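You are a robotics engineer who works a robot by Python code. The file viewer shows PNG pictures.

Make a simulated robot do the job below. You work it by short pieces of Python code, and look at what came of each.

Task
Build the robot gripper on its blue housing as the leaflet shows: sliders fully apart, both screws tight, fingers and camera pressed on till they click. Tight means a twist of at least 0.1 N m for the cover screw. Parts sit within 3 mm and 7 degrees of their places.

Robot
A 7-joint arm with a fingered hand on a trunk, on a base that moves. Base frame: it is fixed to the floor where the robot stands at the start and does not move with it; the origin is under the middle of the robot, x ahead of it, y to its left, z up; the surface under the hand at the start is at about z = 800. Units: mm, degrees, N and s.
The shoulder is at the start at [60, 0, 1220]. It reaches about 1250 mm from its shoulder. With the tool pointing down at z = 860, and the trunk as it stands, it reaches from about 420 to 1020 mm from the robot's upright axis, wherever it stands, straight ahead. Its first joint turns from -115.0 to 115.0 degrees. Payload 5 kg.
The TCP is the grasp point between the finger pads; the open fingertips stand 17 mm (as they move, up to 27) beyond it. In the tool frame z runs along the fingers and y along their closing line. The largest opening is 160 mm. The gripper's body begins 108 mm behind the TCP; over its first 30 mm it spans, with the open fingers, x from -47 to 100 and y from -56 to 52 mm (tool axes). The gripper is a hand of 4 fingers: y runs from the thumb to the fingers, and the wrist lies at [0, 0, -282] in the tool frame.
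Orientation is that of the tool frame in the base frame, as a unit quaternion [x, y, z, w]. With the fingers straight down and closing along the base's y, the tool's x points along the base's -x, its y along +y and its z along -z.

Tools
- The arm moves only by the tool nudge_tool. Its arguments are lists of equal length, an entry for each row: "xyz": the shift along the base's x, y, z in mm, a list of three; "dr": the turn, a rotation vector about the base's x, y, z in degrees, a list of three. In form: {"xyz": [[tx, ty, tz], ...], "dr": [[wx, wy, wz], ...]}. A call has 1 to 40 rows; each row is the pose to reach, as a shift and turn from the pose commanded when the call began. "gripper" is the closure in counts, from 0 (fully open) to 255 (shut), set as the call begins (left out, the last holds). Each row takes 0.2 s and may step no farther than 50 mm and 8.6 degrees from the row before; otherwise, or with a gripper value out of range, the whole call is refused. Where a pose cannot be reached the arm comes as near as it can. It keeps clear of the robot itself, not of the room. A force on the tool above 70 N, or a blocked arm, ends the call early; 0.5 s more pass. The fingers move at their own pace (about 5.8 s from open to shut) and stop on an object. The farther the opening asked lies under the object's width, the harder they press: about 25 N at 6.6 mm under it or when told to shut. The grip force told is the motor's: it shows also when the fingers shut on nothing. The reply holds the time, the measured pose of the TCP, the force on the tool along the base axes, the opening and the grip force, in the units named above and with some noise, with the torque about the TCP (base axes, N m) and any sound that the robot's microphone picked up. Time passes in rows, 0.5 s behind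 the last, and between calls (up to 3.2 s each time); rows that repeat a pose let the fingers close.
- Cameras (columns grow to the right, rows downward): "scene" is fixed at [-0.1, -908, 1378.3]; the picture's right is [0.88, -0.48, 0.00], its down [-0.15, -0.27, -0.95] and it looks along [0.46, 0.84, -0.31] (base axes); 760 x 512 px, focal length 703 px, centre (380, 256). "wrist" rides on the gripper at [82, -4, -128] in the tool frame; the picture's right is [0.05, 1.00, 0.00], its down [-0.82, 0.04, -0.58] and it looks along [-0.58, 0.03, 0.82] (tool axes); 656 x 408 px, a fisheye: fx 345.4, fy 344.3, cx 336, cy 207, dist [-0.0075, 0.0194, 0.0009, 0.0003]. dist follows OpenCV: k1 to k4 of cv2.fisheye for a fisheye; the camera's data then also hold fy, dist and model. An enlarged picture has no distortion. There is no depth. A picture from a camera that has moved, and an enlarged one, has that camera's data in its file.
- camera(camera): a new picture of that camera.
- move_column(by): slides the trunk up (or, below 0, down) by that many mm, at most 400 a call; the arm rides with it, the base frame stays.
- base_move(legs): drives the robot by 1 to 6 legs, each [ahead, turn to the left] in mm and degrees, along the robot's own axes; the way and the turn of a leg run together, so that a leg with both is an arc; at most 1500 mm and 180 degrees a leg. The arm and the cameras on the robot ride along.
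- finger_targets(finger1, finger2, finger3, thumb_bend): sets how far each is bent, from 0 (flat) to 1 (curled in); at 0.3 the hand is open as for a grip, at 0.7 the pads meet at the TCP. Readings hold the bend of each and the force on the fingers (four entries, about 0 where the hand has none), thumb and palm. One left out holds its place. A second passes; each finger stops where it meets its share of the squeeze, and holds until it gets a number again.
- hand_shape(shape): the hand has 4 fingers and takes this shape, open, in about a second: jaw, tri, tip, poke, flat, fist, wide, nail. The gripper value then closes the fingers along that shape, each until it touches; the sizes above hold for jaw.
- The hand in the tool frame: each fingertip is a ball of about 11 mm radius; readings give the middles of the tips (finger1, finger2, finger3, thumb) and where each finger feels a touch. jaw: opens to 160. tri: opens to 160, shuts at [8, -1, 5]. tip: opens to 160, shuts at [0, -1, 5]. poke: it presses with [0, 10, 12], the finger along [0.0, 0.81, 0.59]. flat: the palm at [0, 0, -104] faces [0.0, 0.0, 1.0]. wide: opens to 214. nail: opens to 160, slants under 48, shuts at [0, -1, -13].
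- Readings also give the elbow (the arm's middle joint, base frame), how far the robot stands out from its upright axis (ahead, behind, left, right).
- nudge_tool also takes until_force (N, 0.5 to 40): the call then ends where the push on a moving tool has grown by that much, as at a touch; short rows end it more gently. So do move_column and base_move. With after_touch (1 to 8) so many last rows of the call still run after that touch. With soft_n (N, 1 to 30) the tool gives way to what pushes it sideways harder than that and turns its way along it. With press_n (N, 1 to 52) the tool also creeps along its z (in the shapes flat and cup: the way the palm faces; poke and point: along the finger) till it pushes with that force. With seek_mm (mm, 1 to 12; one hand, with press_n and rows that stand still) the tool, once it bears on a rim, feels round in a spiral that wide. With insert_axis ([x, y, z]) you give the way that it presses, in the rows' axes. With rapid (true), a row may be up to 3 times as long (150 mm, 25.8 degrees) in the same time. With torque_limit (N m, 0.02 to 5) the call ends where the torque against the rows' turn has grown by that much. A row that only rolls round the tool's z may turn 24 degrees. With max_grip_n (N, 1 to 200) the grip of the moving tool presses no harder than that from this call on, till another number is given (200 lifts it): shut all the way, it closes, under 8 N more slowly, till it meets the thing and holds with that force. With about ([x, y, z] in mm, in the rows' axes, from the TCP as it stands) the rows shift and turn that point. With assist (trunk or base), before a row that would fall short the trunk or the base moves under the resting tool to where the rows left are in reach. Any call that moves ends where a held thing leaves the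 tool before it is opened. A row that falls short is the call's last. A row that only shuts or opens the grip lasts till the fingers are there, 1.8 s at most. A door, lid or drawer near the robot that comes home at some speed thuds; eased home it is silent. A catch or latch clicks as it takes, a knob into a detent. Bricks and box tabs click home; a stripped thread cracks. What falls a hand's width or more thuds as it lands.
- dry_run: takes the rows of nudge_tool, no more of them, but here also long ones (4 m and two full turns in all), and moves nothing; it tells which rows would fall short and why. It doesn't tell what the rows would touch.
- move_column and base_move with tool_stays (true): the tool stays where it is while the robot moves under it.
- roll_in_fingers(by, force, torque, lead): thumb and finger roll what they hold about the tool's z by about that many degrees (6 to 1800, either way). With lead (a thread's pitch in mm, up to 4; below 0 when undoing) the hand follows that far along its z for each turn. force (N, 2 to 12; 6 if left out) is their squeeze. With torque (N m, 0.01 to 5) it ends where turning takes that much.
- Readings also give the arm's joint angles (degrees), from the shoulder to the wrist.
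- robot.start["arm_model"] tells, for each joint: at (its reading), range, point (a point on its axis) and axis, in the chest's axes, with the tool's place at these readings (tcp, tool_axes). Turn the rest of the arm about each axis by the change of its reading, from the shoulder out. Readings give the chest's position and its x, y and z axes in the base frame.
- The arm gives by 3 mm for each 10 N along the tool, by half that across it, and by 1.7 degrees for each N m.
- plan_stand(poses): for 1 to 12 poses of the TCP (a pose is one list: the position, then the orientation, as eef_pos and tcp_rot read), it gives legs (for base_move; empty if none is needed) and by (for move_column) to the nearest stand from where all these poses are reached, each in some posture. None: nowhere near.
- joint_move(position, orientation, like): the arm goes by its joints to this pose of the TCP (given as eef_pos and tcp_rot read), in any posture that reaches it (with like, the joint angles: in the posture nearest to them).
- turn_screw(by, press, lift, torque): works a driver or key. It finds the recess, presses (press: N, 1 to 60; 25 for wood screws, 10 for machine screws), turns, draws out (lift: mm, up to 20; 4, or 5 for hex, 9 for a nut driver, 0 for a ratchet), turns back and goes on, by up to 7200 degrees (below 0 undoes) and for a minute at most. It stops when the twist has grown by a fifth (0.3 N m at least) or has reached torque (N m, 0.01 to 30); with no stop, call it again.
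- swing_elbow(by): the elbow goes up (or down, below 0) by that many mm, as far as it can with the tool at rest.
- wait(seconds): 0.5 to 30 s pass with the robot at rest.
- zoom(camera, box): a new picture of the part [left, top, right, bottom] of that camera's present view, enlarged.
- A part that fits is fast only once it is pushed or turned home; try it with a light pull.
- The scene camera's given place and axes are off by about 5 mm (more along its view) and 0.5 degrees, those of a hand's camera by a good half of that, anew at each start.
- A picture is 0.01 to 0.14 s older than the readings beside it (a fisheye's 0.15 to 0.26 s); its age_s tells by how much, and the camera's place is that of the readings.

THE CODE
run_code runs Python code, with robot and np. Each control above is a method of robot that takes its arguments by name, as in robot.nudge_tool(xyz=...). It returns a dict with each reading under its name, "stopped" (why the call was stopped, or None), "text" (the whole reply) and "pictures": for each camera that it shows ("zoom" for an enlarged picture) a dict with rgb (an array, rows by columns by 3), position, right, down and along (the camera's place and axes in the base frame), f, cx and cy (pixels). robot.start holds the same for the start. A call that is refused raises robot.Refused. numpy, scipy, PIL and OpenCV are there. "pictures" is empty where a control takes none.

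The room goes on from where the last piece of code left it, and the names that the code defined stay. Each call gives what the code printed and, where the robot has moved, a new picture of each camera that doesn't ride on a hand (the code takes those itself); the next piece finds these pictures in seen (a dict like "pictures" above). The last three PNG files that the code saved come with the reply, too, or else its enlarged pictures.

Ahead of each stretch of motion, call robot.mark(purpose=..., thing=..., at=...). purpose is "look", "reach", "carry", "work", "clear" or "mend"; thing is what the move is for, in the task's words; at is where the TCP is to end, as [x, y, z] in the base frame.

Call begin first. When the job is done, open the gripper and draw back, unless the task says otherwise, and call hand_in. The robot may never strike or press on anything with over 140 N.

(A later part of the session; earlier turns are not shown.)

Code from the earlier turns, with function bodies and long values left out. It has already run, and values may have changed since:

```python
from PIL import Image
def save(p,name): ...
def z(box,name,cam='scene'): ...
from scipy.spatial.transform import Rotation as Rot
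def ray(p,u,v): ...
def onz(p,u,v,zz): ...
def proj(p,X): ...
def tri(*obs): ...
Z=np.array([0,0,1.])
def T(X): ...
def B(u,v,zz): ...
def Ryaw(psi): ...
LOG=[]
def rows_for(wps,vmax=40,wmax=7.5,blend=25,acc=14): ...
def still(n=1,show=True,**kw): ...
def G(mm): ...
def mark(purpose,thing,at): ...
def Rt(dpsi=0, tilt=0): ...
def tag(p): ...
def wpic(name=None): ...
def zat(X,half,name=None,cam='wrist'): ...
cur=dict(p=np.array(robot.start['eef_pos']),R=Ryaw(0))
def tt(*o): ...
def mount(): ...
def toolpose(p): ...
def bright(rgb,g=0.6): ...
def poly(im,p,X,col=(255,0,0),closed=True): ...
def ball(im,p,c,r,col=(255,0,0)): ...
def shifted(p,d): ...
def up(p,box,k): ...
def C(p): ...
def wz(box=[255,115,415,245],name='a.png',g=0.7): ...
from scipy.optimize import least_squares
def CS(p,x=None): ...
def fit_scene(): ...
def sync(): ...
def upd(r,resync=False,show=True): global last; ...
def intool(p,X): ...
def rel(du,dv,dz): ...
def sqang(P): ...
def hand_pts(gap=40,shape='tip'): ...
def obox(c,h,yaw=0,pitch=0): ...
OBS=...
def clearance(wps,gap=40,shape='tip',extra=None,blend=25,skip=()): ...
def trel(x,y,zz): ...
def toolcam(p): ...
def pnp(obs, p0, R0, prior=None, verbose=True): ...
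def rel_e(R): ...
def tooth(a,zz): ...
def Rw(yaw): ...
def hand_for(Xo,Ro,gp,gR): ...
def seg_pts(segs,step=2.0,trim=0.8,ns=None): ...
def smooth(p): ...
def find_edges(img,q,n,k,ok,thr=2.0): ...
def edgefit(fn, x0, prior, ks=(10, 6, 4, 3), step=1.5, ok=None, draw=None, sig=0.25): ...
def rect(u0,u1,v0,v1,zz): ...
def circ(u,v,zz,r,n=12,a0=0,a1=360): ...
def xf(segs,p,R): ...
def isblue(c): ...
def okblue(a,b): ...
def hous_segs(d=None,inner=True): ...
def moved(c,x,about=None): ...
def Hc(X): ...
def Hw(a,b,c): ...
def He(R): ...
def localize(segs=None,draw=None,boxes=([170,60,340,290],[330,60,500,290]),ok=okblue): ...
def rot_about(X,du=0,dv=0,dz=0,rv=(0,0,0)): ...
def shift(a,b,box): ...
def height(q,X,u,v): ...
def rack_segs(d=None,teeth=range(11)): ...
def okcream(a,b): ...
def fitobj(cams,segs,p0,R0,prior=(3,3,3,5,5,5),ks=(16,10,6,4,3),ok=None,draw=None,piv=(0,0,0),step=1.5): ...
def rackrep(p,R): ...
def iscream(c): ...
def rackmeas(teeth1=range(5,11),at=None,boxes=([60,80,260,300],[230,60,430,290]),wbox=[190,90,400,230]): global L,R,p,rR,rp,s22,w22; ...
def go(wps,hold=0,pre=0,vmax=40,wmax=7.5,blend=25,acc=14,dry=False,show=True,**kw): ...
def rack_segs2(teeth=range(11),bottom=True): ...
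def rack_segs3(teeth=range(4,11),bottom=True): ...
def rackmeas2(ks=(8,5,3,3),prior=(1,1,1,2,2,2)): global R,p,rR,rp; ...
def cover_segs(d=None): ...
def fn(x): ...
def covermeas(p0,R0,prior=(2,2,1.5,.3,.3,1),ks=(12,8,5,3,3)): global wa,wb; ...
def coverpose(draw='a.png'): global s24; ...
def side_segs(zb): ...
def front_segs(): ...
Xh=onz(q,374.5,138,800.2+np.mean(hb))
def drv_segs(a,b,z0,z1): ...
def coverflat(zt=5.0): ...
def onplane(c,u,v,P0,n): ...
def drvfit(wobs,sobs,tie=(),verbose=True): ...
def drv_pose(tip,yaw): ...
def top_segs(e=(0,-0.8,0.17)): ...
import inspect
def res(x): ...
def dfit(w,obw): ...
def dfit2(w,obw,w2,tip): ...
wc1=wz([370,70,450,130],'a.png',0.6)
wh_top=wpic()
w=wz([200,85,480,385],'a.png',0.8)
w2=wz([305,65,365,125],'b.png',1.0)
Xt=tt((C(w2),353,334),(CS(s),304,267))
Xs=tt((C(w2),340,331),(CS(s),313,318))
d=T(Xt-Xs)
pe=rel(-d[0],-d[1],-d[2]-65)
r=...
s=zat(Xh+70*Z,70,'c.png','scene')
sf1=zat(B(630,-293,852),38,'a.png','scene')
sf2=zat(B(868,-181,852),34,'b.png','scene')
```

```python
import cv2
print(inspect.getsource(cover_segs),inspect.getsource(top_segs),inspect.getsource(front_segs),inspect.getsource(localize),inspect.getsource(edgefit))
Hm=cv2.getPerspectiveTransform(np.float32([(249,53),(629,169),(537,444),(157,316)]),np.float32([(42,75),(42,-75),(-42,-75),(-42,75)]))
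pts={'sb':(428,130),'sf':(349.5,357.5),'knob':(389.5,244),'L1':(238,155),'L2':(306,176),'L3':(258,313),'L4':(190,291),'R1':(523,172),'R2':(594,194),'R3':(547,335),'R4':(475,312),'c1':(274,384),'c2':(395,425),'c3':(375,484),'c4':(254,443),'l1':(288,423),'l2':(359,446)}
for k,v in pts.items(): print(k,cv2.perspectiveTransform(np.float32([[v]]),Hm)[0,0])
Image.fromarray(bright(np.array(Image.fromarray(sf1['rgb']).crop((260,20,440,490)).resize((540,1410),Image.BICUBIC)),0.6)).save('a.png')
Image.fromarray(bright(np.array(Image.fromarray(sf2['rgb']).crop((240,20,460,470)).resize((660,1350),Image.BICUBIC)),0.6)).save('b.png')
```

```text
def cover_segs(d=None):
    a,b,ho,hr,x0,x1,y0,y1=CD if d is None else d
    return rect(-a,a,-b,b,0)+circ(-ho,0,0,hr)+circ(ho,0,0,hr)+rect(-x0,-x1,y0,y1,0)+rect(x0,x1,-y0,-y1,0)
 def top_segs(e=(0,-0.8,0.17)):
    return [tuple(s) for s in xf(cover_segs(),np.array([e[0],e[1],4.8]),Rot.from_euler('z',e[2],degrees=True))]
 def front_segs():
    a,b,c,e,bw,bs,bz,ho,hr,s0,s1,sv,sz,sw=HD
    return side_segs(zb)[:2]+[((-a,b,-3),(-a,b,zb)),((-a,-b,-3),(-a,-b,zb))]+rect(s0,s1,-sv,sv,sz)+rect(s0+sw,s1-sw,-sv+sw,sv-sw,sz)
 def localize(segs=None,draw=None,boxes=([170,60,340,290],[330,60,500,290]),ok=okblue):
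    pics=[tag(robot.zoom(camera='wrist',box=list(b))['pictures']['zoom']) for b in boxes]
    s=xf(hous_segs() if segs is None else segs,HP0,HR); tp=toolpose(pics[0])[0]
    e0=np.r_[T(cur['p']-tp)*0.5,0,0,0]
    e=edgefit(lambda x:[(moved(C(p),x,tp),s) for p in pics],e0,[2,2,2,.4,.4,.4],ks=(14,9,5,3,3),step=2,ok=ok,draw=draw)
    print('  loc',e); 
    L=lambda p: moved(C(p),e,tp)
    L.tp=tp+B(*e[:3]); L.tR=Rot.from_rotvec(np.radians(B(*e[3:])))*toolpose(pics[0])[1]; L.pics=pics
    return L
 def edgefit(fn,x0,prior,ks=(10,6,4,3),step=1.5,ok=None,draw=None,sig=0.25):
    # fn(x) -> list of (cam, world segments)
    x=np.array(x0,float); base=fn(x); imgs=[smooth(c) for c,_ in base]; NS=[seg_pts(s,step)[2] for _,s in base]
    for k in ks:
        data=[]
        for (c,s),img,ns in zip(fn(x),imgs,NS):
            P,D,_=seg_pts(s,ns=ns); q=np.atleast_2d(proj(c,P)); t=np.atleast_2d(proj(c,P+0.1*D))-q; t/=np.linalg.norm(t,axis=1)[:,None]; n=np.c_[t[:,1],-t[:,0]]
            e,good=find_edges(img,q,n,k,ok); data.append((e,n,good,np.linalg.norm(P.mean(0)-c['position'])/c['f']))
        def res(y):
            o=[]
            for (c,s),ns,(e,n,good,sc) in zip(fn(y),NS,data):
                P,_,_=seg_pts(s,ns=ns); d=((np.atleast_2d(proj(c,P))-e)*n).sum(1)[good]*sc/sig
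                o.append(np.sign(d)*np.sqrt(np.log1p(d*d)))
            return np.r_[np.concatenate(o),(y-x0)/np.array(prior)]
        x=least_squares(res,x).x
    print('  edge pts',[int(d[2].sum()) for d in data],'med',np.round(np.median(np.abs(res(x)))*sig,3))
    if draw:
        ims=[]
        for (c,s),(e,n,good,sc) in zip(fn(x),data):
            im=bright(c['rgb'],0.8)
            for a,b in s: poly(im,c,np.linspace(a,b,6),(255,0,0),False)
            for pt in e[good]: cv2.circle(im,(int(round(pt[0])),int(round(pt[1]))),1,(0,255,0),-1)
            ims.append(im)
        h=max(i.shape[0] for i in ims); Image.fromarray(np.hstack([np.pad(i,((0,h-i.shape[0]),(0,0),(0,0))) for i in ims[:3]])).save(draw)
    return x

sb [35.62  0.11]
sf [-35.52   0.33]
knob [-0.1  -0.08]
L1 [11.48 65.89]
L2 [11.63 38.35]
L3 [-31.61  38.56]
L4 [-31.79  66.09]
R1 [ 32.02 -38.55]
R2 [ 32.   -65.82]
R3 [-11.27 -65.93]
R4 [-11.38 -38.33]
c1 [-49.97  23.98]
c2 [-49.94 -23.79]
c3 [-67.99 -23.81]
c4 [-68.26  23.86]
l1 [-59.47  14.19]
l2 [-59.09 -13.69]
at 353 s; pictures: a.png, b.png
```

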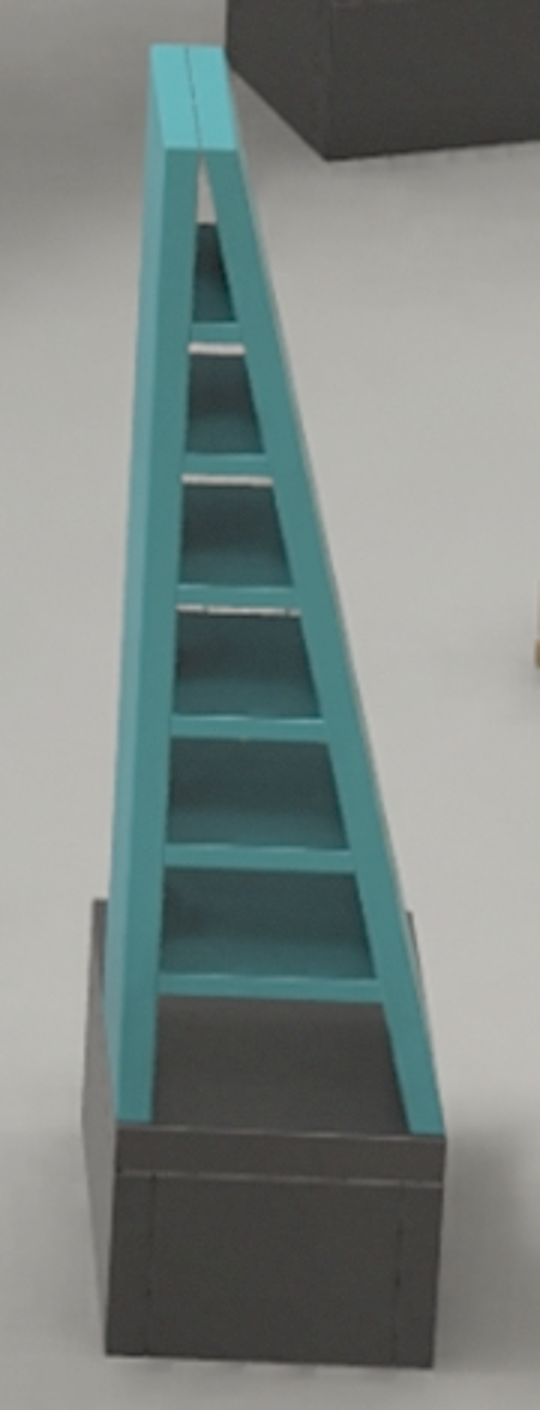

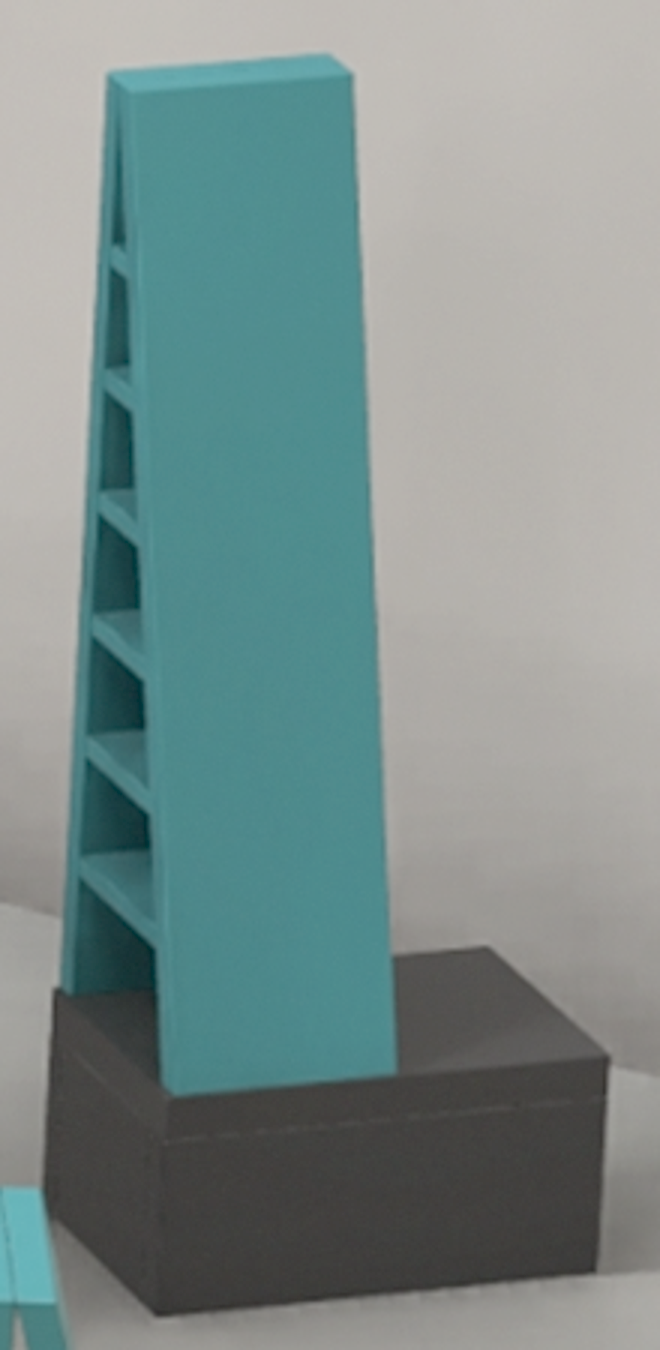

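```python
def FMod(d):
    h,H,t,b0,b1=d; x0,x1,y=-8.7,34.6,13.7
    return {'Bi0':(x1,-y,0),'Bo0':(x1,y,0),'Bi1':(x1,-y,h),'Bo1':(x1,y,h),'Si0':(x0,-y,0),'So0':(x0,y,0),'Si1':(x0,-y,h),'So1':(x0,y,h),
            'TBi':(b1,-y,H),'TBo':(b1,-y+t,H),'TSi':(b0,-y,H),'TSo':(b0,-y+t,H),'RSo':(b0,y,h),'RBo':(b1,y,h),'RSi':(b0,-y,h)}
c1=lambda x,y:((x-1)/3+260,(y-1)/3+20); c2=lambda x,y:((x-1)/3+240,(y-1)/3+20)
o1={'Bi0':c1(107,1354),'Bo0':c1(433,1366),'Bi1':c1(117,1126),'Bo1':c1(446,1138),'Si1':c1(93,900),'So1':c1(412,911),'TBi':c1(163,150),'TBo':c1(240,151),'TSi':c1(151,45),'TSo':c1(226,47)}
o2={'Bo0':c2(158,1317),'So0':c2(596,1271),'So1':c2(609,1056),'Si1':c2(488,946),'Bi1':c2(54,988),'Bo1':c2(167,1097),'TBi':c2(108,72),'TBo':c2(132,93),'TSi':c2(331,54),'TSo':c2(353,73),'RSo':c2(397,1074),'RBo':c2(173,1095)}
def res(x):
    m=FMod(x[6:]); o=[]
    for s_,ob_,k0 in ((sf1,o1,0),(sf2,o2,3)):
        P=B(x[k0],x[k0+1],800.2); R=Rw(x[k0+2])
        o+=[proj(CS(s_),P+R.apply(m[k]))-np.array(ob_[k]) for k in ob_]
    return np.ravel(o)
r_=least_squares(res,[640,-286,213,877,-189,142,22,110,6,12.4,34]); print(r_.x,np.abs(r_.fun).max(),r_.fun.std())
FM=FMod(r_.x[6:]); F1=(B(*r_.x[:2],800.2),Rw(r_.x[2])); F2=(B(*r_.x[3:5],800.2),Rw(r_.x[5]))
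def fin_pts():
    P=[]
    for zz in np.linspace(0,110,12):
        for xx in ((-8.7,13,34.6) if zz<23 else (12.4,34)):
            for yy in (-13.7,13.7 if zz<23 else 13.7-(zz-22)*0.243): P.append((xx,yy,zz))
    return np.array(P)
# grasp candidates
sv=dict(cur)
for name,F,dps in (('f1',F1,33),('f1',F1,-147),('f2',F2,-38),('f2',F2,-218)):
    g=F[0]+F[1].apply([3,0,21]); cur['p']=g+120*Z; cur['R']=Rt(dps); print(name,dps,T(g))
    idle=np.array([[30,96,4,11],[-30,96,4,11],[30,105,0,11],[-30,105,0,11]])
    clearance([(g,None)],gap=46,shape='tip',extra=idle,skip=(name,'table'))
cur.update(sv)
```

```text
[ 639.96 -286.87  213.45  876.24 -189.88  142.24   21.66  111.57    6.02   12.26   34.15] 1.1811896756652231 0.48326724556377143
f1 33 [ 637.46 -288.53  821.2 ]
  clr screws (np.float64(-15.8), [637.0, -289.0, 821.0], [-30.0, 96.0, 4.0])
  clr blk (np.float64(27.3), [637.0, -289.0, 821.0], [30.0, 87.0, -56.0])
  clr cover (np.float64(32.7), [637.0, -289.0, 821.0], [0.0, -42.0, -8.0])
  clr foot (np.float64(53.5), [637.0, -289.0, 821.0], [-30.0, 125.0, -15.0])
  clr leaf (np.float64(53.7), [637.0, -289.0, 821.0], [-30.0, 125.0, -15.0])
f1 -147 [ 637.46 -288.53  821.2 ]
  clr cover (np.float64(12.6), [637.0, -289.0, 821.0], [30.0, 96.0, 4.0])
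  clr screws (np.float64(17.7), [637.0, -289.0, 821.0], [0.0, -48.0, -20.0])
  clr blk (np.float64(54.3), [637.0, -289.0, 821.0], [0.0, -66.0, -55.0])
  clr drv (np.float64(77.1), [637.0, -289.0, 905.0], [-28.0, -36.0, -122.0])
  clr leaf (np.float64(112.0), [637.0, -289.0, 827.0], [85.0, -4.0, -131.0])
f2 -38 [ 873.87 -188.04  821.2 ]
  clr wall (np.float64(-45.5), [874.0, -188.0, 935.0], [-30.0, 125.0, -15.0])
  clr leaf (np.float64(24.3), [874.0, -188.0, 935.0], [85.0, -4.0, -131.0])
  clr cover (np.float64(25.3), [874.0, -188.0, 821.0], [0.0, -42.0, -8.0])
  clr foot (np.float64(76.8), [874.0, -188.0, 821.0], [0.0, 34.0, 6.0])
  clr g1 (np.float64(103.6), [874.0, -188.0, 821.0], [85.0, -4.0, -131.0])
f2 -218 [ 873.87 -188.04  821.2 ]
  clr wall (np.float64(-17.3), [874.0, -188.0, 821.0], [85.0, -4.0, -131.0])
  clr cover (np.float64(-9.8), [874.0, -188.0, 821.0], [30.0, 96.0, 4.0])
  clr leaf (np.float64(67.3), [874.0, -188.0, 821.0], [0.0, 0.0, -282.0])
  clr foot (np.float64(75.2), [874.0, -188.0, 821.0], [0.0, -36.0, 4.0])
  clr f1 (np.float64(106.8), [874.0, -188.0, 821.0], [-30.0, 125.0, -15.0])
at 353 s; pictures: none, as the robot has not moved
```

```python
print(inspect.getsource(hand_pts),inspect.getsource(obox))
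oc={'A0':(153,254),'B0':(462,135),'A1':(180,294),'B1':(505,172),'C1':(527,288),'l1':(260,328),'l2':(451,260)}
def CMod(d):
    L,W,h,l=d
    return {'A0':(-W/2,-L/2,0),'B0':(-W/2,L/2,0),'A1':(-W/2,-L/2,h),'B1':(-W/2,L/2,h),'C1':(W/2,L/2,h),'D1':(W/2,-L/2,h),'l1':(0,-l,h+0.5),'l2':(0,l,h+0.5)}
def res(x):
    m=CMod(x[3:]); P=B(x[0],x[1],800.2); R=Rw(x[2])
    return np.ravel([proj(C(wc1),P+R.apply(m[k]))-np.array(oc[k]) for k in oc])
r_=least_squares(res,[595,250,7,48,19,24,14]); print(r_.x,np.abs(r_.fun).max())
CAM0=r_.x
s5=zat(cur['p']+B(-20,0,130),70,'a.png','scene')
im=s5['rgb'].copy(); HP=hand_pts(22,'jaw'); tp,tR=toolpose(wpic())
for q in HP:
    X=tp+tR.apply(q[:3]); c=proj(CS(s5),X); rr=q[3]*s5['f']/np.linalg.norm(X-s5['position']); cv2.circle(im,(int(c[0]),int(c[1])),int(rr),(255,0,0),1)
Image.fromarray(im).save('a.png')
s6=zat(B(620,260,880),60,'b.png','scene')
im=s6['rgb'].copy(); c,h,Ro=OBS['leaf']
poly(im,CS(s6),np.array([c+Ro.apply(np.array(k)*h) for k in [(-1,-1,-1),(-1,1,-1),(-1,1,1),(-1,-1,1)]]),(255,0,0),True); Image.fromarray(im).save('b.png')
print([T(c+Ro.apply(np.array(k)*h)) for k in [(-1,-1,-1),(-1,1,-1),(-1,1,1),(-1,-1,1)]])
save(wh_top,'c.png')
```

```text
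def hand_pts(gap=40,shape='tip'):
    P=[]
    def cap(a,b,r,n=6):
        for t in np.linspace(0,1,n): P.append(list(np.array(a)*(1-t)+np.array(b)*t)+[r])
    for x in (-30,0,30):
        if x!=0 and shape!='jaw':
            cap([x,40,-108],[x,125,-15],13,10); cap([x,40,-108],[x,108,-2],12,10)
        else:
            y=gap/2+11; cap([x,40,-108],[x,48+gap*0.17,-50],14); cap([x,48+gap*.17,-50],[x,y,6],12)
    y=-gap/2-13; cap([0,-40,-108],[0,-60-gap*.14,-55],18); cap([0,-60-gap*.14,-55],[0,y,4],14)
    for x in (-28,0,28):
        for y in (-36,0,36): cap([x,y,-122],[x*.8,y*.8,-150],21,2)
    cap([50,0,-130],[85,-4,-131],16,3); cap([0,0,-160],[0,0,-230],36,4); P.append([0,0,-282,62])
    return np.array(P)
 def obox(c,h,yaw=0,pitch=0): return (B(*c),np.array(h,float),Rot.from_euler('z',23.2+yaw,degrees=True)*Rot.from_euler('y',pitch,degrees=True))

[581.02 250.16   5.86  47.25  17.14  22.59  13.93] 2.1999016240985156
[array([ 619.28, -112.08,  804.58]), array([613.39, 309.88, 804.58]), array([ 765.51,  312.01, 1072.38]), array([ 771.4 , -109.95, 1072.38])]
at 353 s; pictures: a.png, b.png, c.png
```

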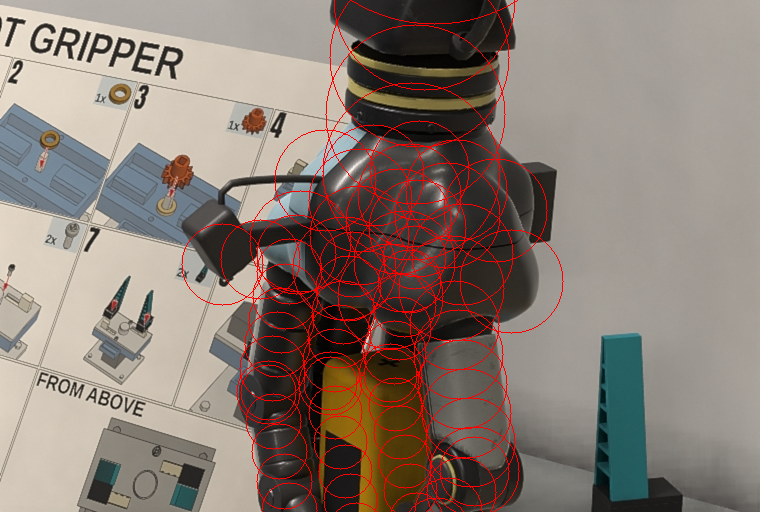

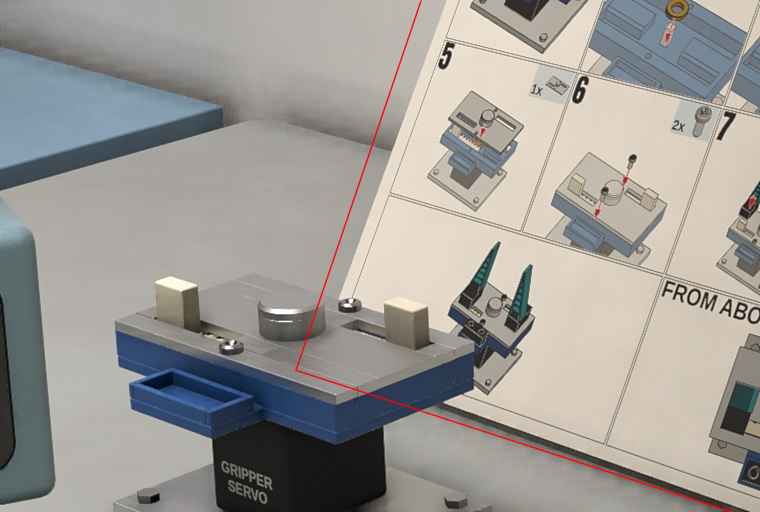

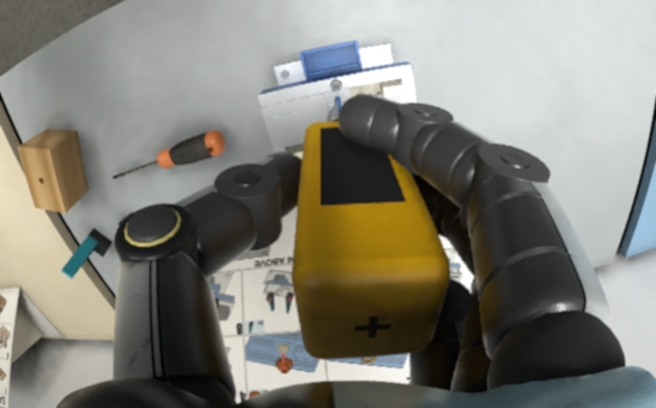

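```python
_hp=hand_pts
def hand_pts(gap=40,shape='tip'):
    return np.r_[_hp(gap,shape),[[89,-4,-138,18],[70,-4,-158,4],[-38,0,-150,14]]]
FUT={'bladeF_lo':obox((497.4,225.2,935),(11,13.7,20)),'bladeF_mid':obox((497.4,220.5,965),(11,9,12)),'bladeF_hi':obox((497.4,217.8,991),(11,6.3,15)),'baseF':obox((487,225.2,905),(22,13.7,11)),
     'bladeB_lo':obox((497,121.8,935),(11,13.7,20)),'bladeB_mid':obox((497,126.5,965),(11,9,12)),'bladeB_hi':obox((497,129.2,991),(11,6.3,15)),'baseB':obox((507.3,121.8,905),(22,13.7,11))}
OBS['hous']=obox((497.3,173.4,880.3),(42.3,75.3,12.5)); OBS['screws']=obox((631,-196,805),(34,18,5.5),18); OBS['cover']=obox((784,-294,804),(50,38,5),-6); OBS['cam']=obox((581,250.2,811.7),(9,24,11.5),5.9)
def clr_at(p,R,gap,shape='tip',obs=None,skip=(),extra=None):
    HP=hand_pts(gap,shape)
    if extra is not None: HP=np.r_[HP,extra]
    X=p+R.apply(HP[:,:3]); out=[]
    for n,(c,h,Ro) in (obs or OBS).items():
        if n in skip: continue
        q=np.abs(Ro.inv().apply(X-c))-h; d=np.linalg.norm(np.maximum(q,0),axis=1)+np.minimum(q.max(1),0)-HP[:,3]
        i=d.argmin(); out.append((round(float(d[i]),1),n,np.round(HP[i,:3]).tolist()))
    return sorted(out)
ALL={**OBS,**FUT}
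for dps,gap in ((6,60),(-174,60),(96,30),(-84,30)):
    for tl in (-45,-30,-25,-20,-15,-10,0,10,15,20,30,45):
        R=Rt(dps,tl); p=B(581,250.2,817)-R.apply([0,0,5]); o=clr_at(p,R,gap,obs=ALL,skip=('cam','table'))
        if o[0][0]>-12: print(dps,tl,o[:3])
print()
for name,F,dps in (('f1',F1,-56.5),('f1',F1,123.5),('f2',F2,52.2),('f2',F2,-127.8)):
    for tl in (0,10):
        R=Rt(dps,tl); p=F[0]+F[1].apply([13,0,16])-R.apply([0,0,5]); print(name,dps,tl,clr_at(p,R,60,skip=(name,'table'),extra=idle)[:3])
for name,F,dps,tls in (('f1',F1,33.5,(0,-10)),('f2',F2,-217.8,(-15,-20,-25))):
    for tl in tls:
        R=Rt(dps,tl); p=F[0]+F[1].apply([3,0,16])-R.apply([0,0,5]); print(name,dps,tl,clr_at(p,R,44,skip=(name,'table'),extra=idle)[:3])
```

```text
6 -25 [(-6.3, 'leaf', [-28.0, -36.0, -122.0]), (18.2, 'foot', [0.0, -43.0, 4.0]), (29.8, 'g2', [-28.0, -36.0, -122.0])]
6 -20 [(5.0, 'leaf', [-28.0, -36.0, -122.0]), (18.3, 'foot', [0.0, -43.0, 4.0]), (22.9, 'bladeF_mid', [89.0, -4.0, -138.0])]
6 -15 [(9.0, 'bladeF_mid', [89.0, -4.0, -138.0]), (11.7, 'bladeF_hi', [89.0, -4.0, -138.0]), (14.6, 'bladeF_lo', [85.0, -4.0, -131.0])]
6 -10 [(-3.4, 'bladeF_mid', [89.0, -4.0, -138.0]), (1.0, 'bladeF_hi', [89.0, -4.0, -138.0]), (1.1, 'bladeF_lo', [85.0, -4.0, -131.0])]
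-174 -10 [(-8.0, 'hous', [-30.0, 68.0, -77.0]), (-4.0, 'leaf', [30.0, 108.0, -2.0]), (-1.4, 'bladeF_lo', [-38.0, 0.0, -150.0])]
-174 0 [(-8.0, 'leaf', [30.0, 108.0, -2.0]), (6.2, 'hous', [-30.0, 63.0, -73.0]), (7.0, 'foot', [30.0, 108.0, -2.0])]

f1 -56.5 0 [(1.8, 'cover', [-30.0, 105.0, 0.0]), (17.1, 'screws', [30.0, 96.0, 4.0]), (46.0, 'blk', [0.0, -68.0, -55.0])]
f1 -56.5 10 [(6.5, 'cover', [-30.0, 96.0, 4.0]), (16.5, 'screws', [30.0, 96.0, 4.0]), (37.6, 'blk', [0.0, -68.0, -55.0])]
f1 123.5 0 [(1.6, 'blk', [-30.0, 116.0, -25.0]), (49.5, 'screws', [0.0, -43.0, 4.0]), (55.9, 'cover', [0.0, -48.0, -8.0])]
f1 123.5 10 [(5.9, 'blk', [-30.0, 108.0, -2.0]), (49.7, 'screws', [0.0, -43.0, 4.0]), (54.0, 'cover', [0.0, -53.0, -20.0])]
f2 52.2 0 [(1.2, 'foot', [-30.0, 96.0, 4.0]), (4.0, 'wall', [0.0, -68.0, -55.0]), (35.6, 'g1', [-30.0, 125.0, -15.0])]
f2 52.2 10 [(6.4, 'foot', [-30.0, 96.0, 4.0]), (10.4, 'wall', [0.0, -68.0, -55.0]), (38.7, 'g1', [-30.0, 125.0, -15.0])]
f2 -127.8 0 [(-54.1, 'wall', [30.0, 125.0, -15.0]), (32.7, 'foot', [0.0, -43.0, 4.0]), (57.6, 'leaf', [0.0, 0.0, -282.0])]
f2 -127.8 10 [(-56.0, 'wall', [30.0, 125.0, -15.0]), (32.4, 'foot', [0.0, -48.0, -8.0]), (65.7, 'leaf', [0.0, 0.0, -282.0])]
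f1 33.5 0 [(-4.3, 'screws', [-30.0, 96.0, 4.0]), (26.5, 'blk', [30.0, 87.0, -56.0]), (54.2, 'foot', [-30.0, 125.0, -15.0])]
f1 33.5 -10 [(-9.5, 'screws', [-30.0, 96.0, 4.0]), (29.7, 'blk', [30.0, 96.0, 4.0]), (49.5, 'foot', [-30.0, 125.0, -15.0])]
f2 -217.8 -15 [(-6.1, 'leaf', [0.0, 0.0, -282.0]), (-5.7, 'cover', [-30.0, 108.0, -2.0]), (9.0, 'wall', [89.0, -4.0, -138.0])]
f2 -217.8 -20 [(-30.6, 'leaf', [0.0, 0.0, -282.0]), (-8.3, 'cover', [-30.0, 108.0, -2.0]), (20.2, 'wall', [89.0, -4.0, -138.0])]
f2 -217.8 -25 [(-54.3, 'leaf', [0.0, 0.0, -282.0]), (-10.8, 'cover', [-30.0, 108.0, -2.0]), (29.6, 'wall', [0.0, -66.0, -55.0])]
at 353 s; pictures: none, as the robot has not moved
```

```python
for px,zz in (((439,240),800.2),((649,315),800.2),((443,213),809),((651,287),809),((598,131),809)): print(T(onz(CS(sf1),*px,zz)))
def Rh(dpsi,tilt=0,roll=0): return Rt(dpsi,tilt)*Rot.from_euler('x',-roll,degrees=True)
mark('clear','electric screwdriver',rel(2,3,110))
r=still(1,gripper=G(66),max_grip_n=200)
r=go([(rel(1,3,40),None),(rel(2,5,110),Rt(-24.8))],vmax=28,acc=8)
print(r['text'].split('\n')[5:12])
s=zat(Xh+110*Z,70,'c.png','scene')
```

```text
[ 748.27 -255.48  800.2 ]
[ 741.75 -324.42  800.2 ]
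[ 747.92 -256.43  809.  ]
[ 741.09 -324.7   809.  ]
[ 826.84 -264.26  809.  ]
t=356.1 T=[ 470.36 -275.82  950.36] cmd=[ 469.34 -277.55  950.51] rot=[  2.6    1.2  -24.78] rerr=[0.17 0.3  0.02]
  F=[ 0.38 -0.38  0.  ] tq=[ 0.05 -0.02 -0.02] gap=66.8 grip=0.1 ff=[0.0, 0.0, 0.1, 0.0, 0.0, 0.0] stop=None ['mean force: [-0.06, -0.24, -0.45]']
t=358.0 T=[ 473.39 -271.94 1060.48] cmd=[ 471.34 -272.55 1060.51] rot=[  0.47   0.45 -24.68] rerr=[0.55 0.34 0.12]
  F=[-0.66 -0.26  0.4 ] tq=[ 0.02 -0.02 -0.01] gap=66.7 grip=0.0 ff=[0.0, 0.1, 0.0, 0.1, 0.0, 0.0] stop=None []
['finger_gap: 66.7', 'grasp_force: 0.0', 'shape: jaw', 'bend: [0.53, 0.53, 0.53, 0.53]', 'finger forces: [0.0, 0.1, 0.0, 0.1, 0.0, 0.0]', 'fingertips: [[29.3, 43.7, 5.8], [0.6, 44.1, 6.4], [-30.2, 44.1, 6.8], [0.2, -45.8, 4.1]]', 'joint angles: [12.4, 16.4, 5.4, 127.6, -2.2, 36.7, -94.0]']
at 358 s; pictures: scene, c.png
```

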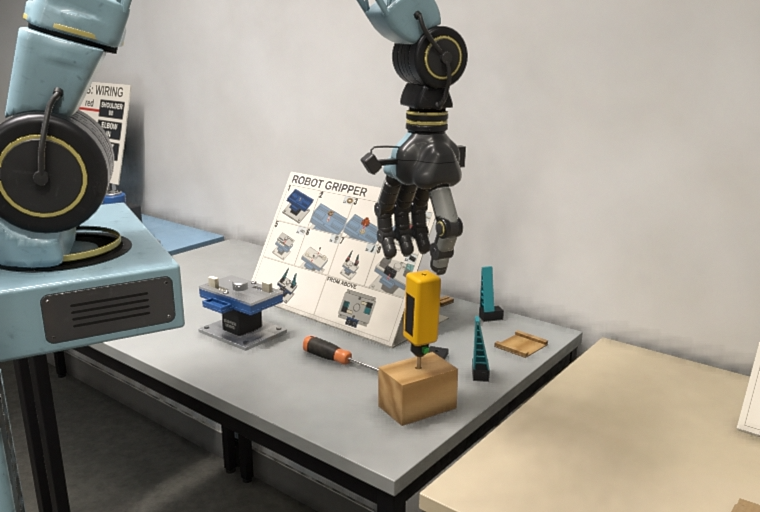

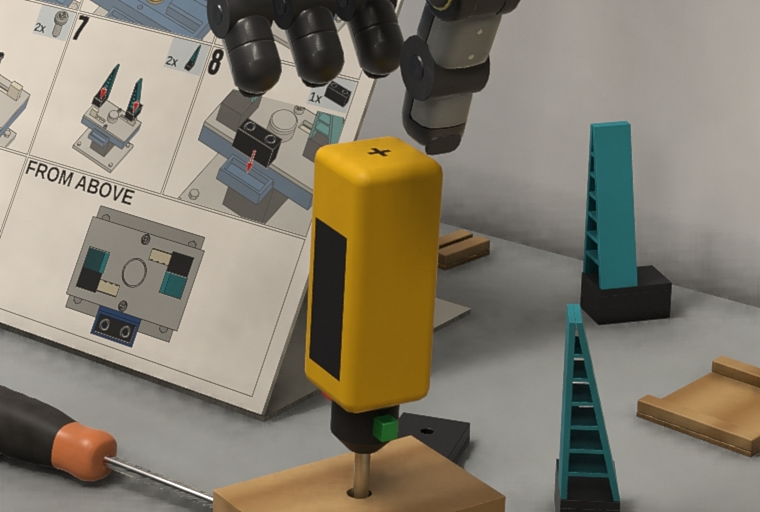

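```python
OBS['cover']=obox((789,-294.5,804.5),(44,35,4.5),-5.5)
Rg=Rh(-56.55,0,2); pg=F1[0]+F1[1].apply([13,0,21.1])-Rg.apply([0,0.8,0])
mark('reach','first gripper finger',pg)
r=upd(robot.hand_shape(shape='tip'),show=False)
wps=[(B(575,-288,1052),Rt(-42)),(pg+150*Z,Rg),(pg+75*Z,Rg)]
clearance(wps,gap=100,blend=50,skip=('table',)); 
r=go(wps,hold=3,blend=50,vmax=26,acc=8,gripper=G(62))
w=wz([215,50,465,300],'a.png',0.7)
for k in FM: print(k,proj(C(w),F1[0]+F1[1].apply(FM[k])))
```

```text
clr f1 (np.float64(25.0), [628.0, -294.0, 914.0], [0.0, 61.0, 6.0])
  clr drv (np.float64(31.3), [518.0, -279.0, 1057.0], [0.0, -63.0, 4.0])
  clr blk (np.float64(55.5), [628.0, -294.0, 896.0], [0.0, -63.0, 4.0])
  clr leaf (np.float64(75.3), [622.0, -294.0, 971.0], [30.0, 125.0, -15.0])
  clr cover (np.float64(82.0), [628.0, -294.0, 896.0], [-30.0, 108.0, -2.0])
t=362.3 T=[ 629.09 -293.69  896.52] cmd=[ 628.44 -294.48  896.27] rot=[  1.89  -0.69 -56.33] rerr=[0.18 0.22 0.22]
  F=[-0.96  0.3   0.8 ] tq=[0.01 0.02 0.  ] gap=62.3 grip=0.0 ff=[0.1, 0.0, 0.0, 0.1, 0.1, 0.0] stop=None ['mean force: [0.43, 0.35, 0.17]']
Bi0 [228.44 141.62]
Bo0 [229.15 235.4 ]
Bi1 [223.64 166.44]
Bo1 [224.75 266.  ]
Si0 [383.56 148.8 ]
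So0 [374.13 241.11]
Si1 [392.1  173.92]
So1 [381.32 271.82]
TBi [192.61 341.37]
TBo [193.81 372.73]
TSi [326.26 345.59]
TSo [324.04 376.54]
RSo [305.97 269.02]
RBo [226.38 266.06]
RSi [311.07 170.32]
at 362 s; pictures: scene, a.png
```

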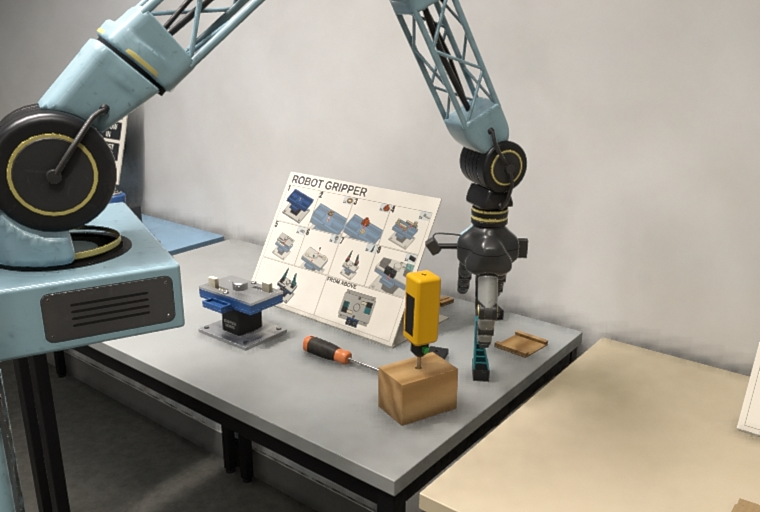

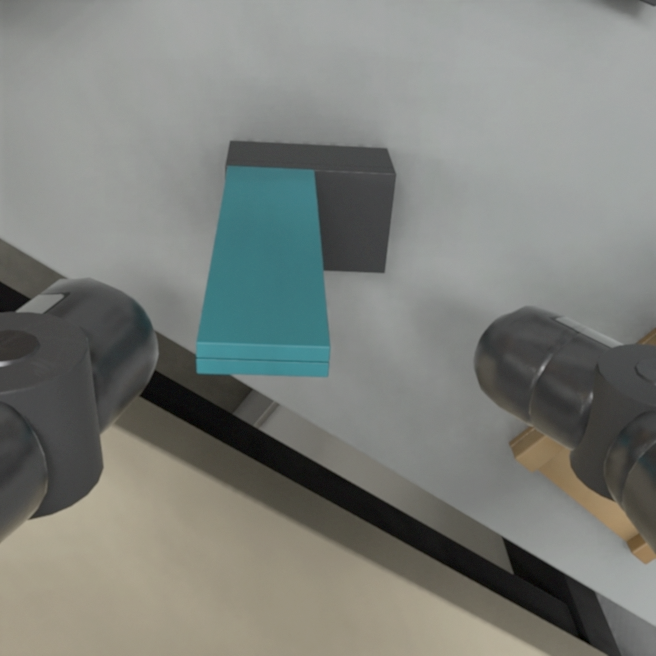

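```python
ow={'Bi0':(230.5,141),'Si0':(387,148.5),'Si1':(396,173.5),'So1':(384.5,272),'TBi':(196.5,342.5),'TBo':(196.5,373.5),'TSi':(330,346),'TSo':(328.5,376.5),'RSi':(314,170.5)}
def res(x):
    P=B(x[0],x[1],800.2+x[3]); R=Rw(x[2])
    return np.r_[np.ravel([proj(C(w),P+R.apply(FM[k]))-np.array(ow[k]) for k in ow]),x[3]/0.7]
r_=least_squares(res,[640,-287,213.4,0]); print(r_.x,np.abs(r_.fun).max())
x=r_.x; F1w=(B(x[0],x[1],800.2+x[3]),Rw(x[2])); cen=F1w[0]+F1w[1].apply([13,0,21.1]); print(intool(w,cen))
pg=cur['p']+(cen-Rg.apply([0,1.3,0])-toolpose(w)[0]); print(T(pg))
r=go([(pg,None)],hold=1,vmax=20,acc=7,gripper=G(54))
s=zat(B(630,-293,852),38,'b.png','scene')
if abs(r['wrist_force'][2])<2:
    r=still(2,gripper=255,max_grip_n=20); print(r['fingertips'])
w=wz([190,100,490,400],'a.png',0.7)
s=zat(B(630,-293,852),38,'c.png','scene')
```

```text
[ 640.36 -286.23  213.56    0.62] 0.9982131858940306
[-0.36 -1.98 74.58]
[ 627.79 -294.92  821.62]
t=364.0 T=[ 628.3  -294.83  822.88] cmd=[ 627.79 -294.92  821.62] rot=[  1.82  -0.71 -56.33] rerr=[0.11 0.24 0.22]
  F=[ 0.13 -0.71 -0.4 ] tq=[-0.03  0.    0.04] gap=54.8 grip=0.1 ff=[0.0, 0.0, 0.0, 0.0, 0.1, 0.0] stop=None []
t=365.7 T=[ 628.42 -294.87  822.6 ] cmd=[ 627.79 -294.92  821.62] rot=[  1.82  -0.72 -56.33] rerr=[0.11 0.23 0.22]
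  F=[-0.85  0.04  1.1 ] tq=[-0.05  0.01  0.01] gap=39.9 grip=20.4 ff=[0.1, 18.3, 0.0, 0.1, 18.3, 0.0] stop=None ['mean force: [-0.17, -0.15, -0.06]', 'touch: [-, [-0.3, 20.7, 5.4], -, [0.1, -22.6, 4.5]]']
[[29.3, 108.5, -3.1], [-0.4, 27.7, 5.6], [-30.7, 108.3, -2.3], [-0.4, -33.3, 4.3]]
at 366 s; pictures: scene, b.png, a.png, c.png
```

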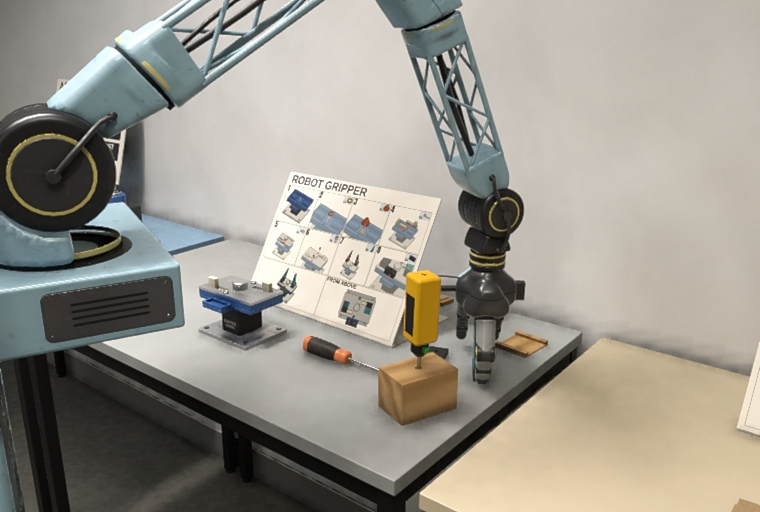

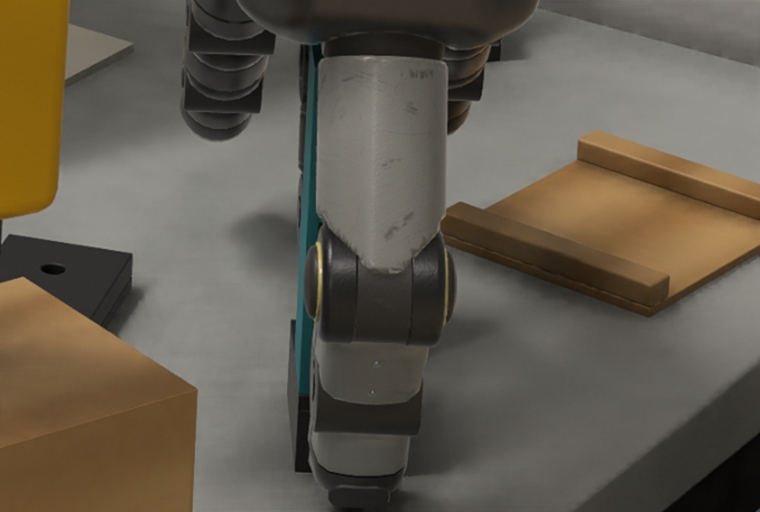

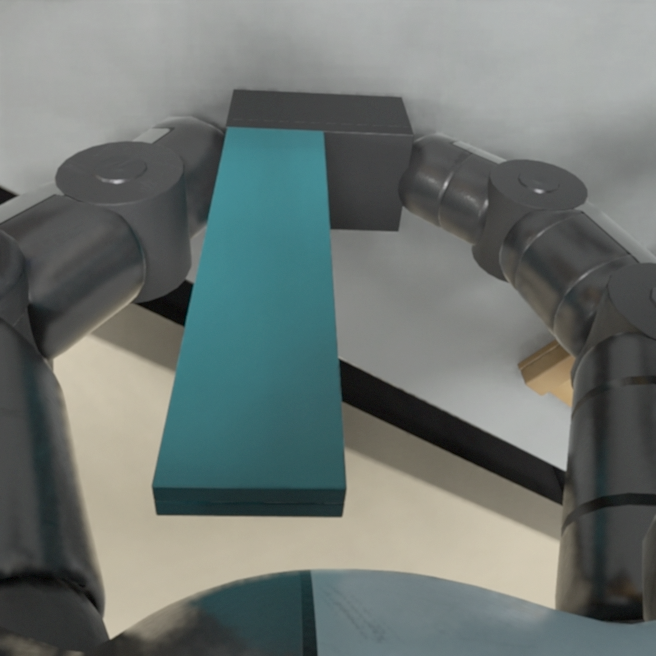

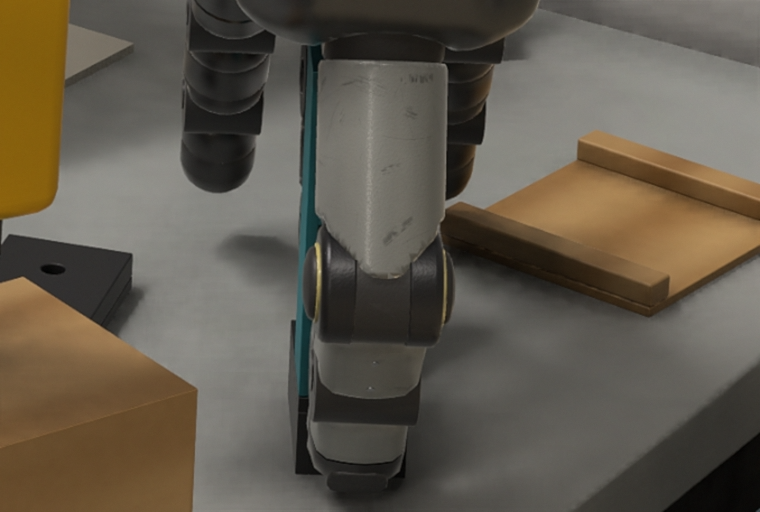

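```python
def ffit(w,ow,p0,R0):
    p_,R_=pnp([(toolcam(w),[FM[k] for k in ow],list(ow.values()),1.0)],p0,R0)
    Rw_=toolpose(w)[1]*R_
    print('in hand',p_,'axis',T(Rw_.apply(Z))*57.3,'yaw',np.degrees(np.arctan2(*T(Rw_.apply([1,0,0]))[1::-1]))); return p_,R_
tp,tR=toolpose(w)
fp,fR=ffit(w,{'Bi0':(234,89.5),'Si0':(402,96.5),'Si1':(413,135),'So1':(398,231),'TBi':(152,488),'TBo':(155.5,514.5),'TSi':(346.5,489.5),'TSo':(342,517),'RSi':(324,131)},intool(w,F1w[0]),tR.inv()*F1w[1])
PB=Hw(23.4,-51.8,0); PF=Hw(-23.1,51.7,0)
pe=hand_for(PB+36*Z,Rw(180-0.26),fp,fR); print(T(pe[0]))
ex=np.c_[fp+fR.apply(fin_pts()),np.zeros(len(fin_pts()))]
wps=[(rel(0,0,50),None),(B(590,-225,950),Rh(-66,0,2)),(B(530,-60,975),Rh(-80,0,2)),(pe[0]+25*Z,pe[1]),pe]
clearance(wps,gap=42,blend=40,skip=('table','f1'),extra=np.r_[ex,idle])
go(wps,blend=40,vmax=30,acc=7,dry=True)
```

```text
rms 0.73 sd [0.16 0.13 0.21 0.07 0.15 0.27]
in hand [-0.07 12.49 22.37] axis [-0.6  -0.29 57.3 ] yaw -146.70511392188297
[507.42 121.54 945.85]
  clr drv (np.float64(13.1), [588.0, -219.0, 947.0], [0.0, -66.0, -55.0])
  clr cover (np.float64(15.9), [628.0, -295.0, 828.0], [-30.0, 108.0, -2.0])
  clr leaf (np.float64(16.3), [578.0, -193.0, 955.0], [30.0, 125.0, -15.0])
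  clr screws (np.float64(20.3), [628.0, -295.0, 828.0], [30.0, 96.0, 4.0])
  clr hous (np.float64(30.9), [507.0, 122.0, 946.0], [14.0, 21.0, 23.0])
22 every row is in reach
fingertips at the last pose, as now bent (base frame): [[507.0, 383.0, 952.0], [446.0, 324.0, 941.0], [531.0, 328.0, 950.0], [390.0, 300.0, 942.0]]
at 366 s; pictures: scene
```

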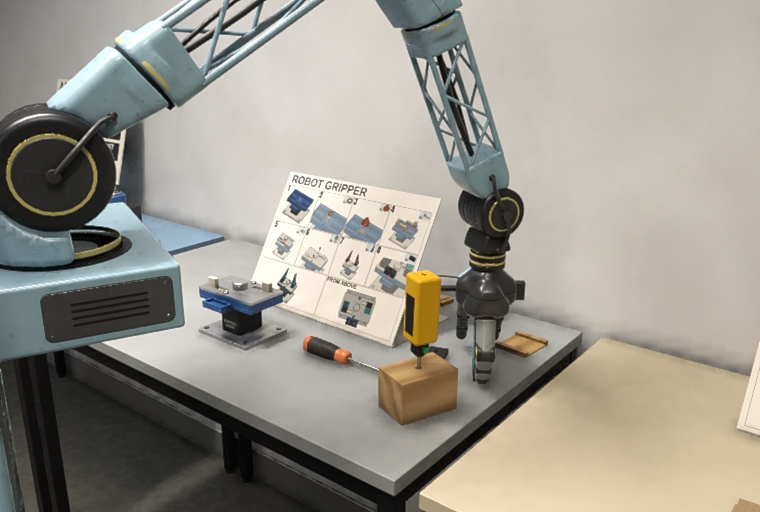

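```python
wps=[(rel(0,0,80),None),(B(607,-240,1005),Rh(-72,0,2)),(B(555,-80,1015),Rh(-84,0,2)),(pe[0]+28*Z,pe[1]),pe]
clearance(wps,gap=42,blend=40,skip=('table','f1'),extra=np.r_[ex,idle])
mark('carry','first gripper finger',pe[0]-30*Z)
r=go(wps,blend=40,vmax=30,acc=7,hold=3)
w=wz([190,100,490,400],'a.png',0.7)
w2=wz([290,85,400,195],'b.png',0.8)
s=zat(PB+30*Z,19,'c.png','scene')
```

```text
clr cover (np.float64(15.9), [628.0, -295.0, 828.0], [-30.0, 108.0, -2.0])
  clr screws (np.float64(20.3), [628.0, -295.0, 828.0], [30.0, 96.0, 4.0])
  clr leaf (np.float64(27.6), [588.0, -180.0, 1009.0], [30.0, 125.0, -15.0])
  clr hous (np.float64(30.9), [507.0, 122.0, 946.0], [14.0, 21.0, 23.0])
  clr drv (np.float64(32.3), [605.0, -234.0, 1000.0], [0.0, -66.0, -55.0])
t=371.3 T=[508.91 121.54 947.48] cmd=[507.42 121.54 945.85] rot=[  1.78  -0.27 -89.75] rerr=[ 0.65 -0.09  0.14]
  F=[ 0.26 -0.66  0.  ] tq=[ 0.04 -0.03 -0.01] gap=39.7 grip=20.5 ff=[0.0, 18.3, 0.0, 0.0, 18.3, 0.1] stop=None ['mean force: [-0.25, 0.13, -0.33]', 'touch: [-, [-0.1, 21.4, 5.4], -, [0.1, -22.9, 3.5]]']
at 371 s; pictures: scene, a.png, b.png, c.png
```

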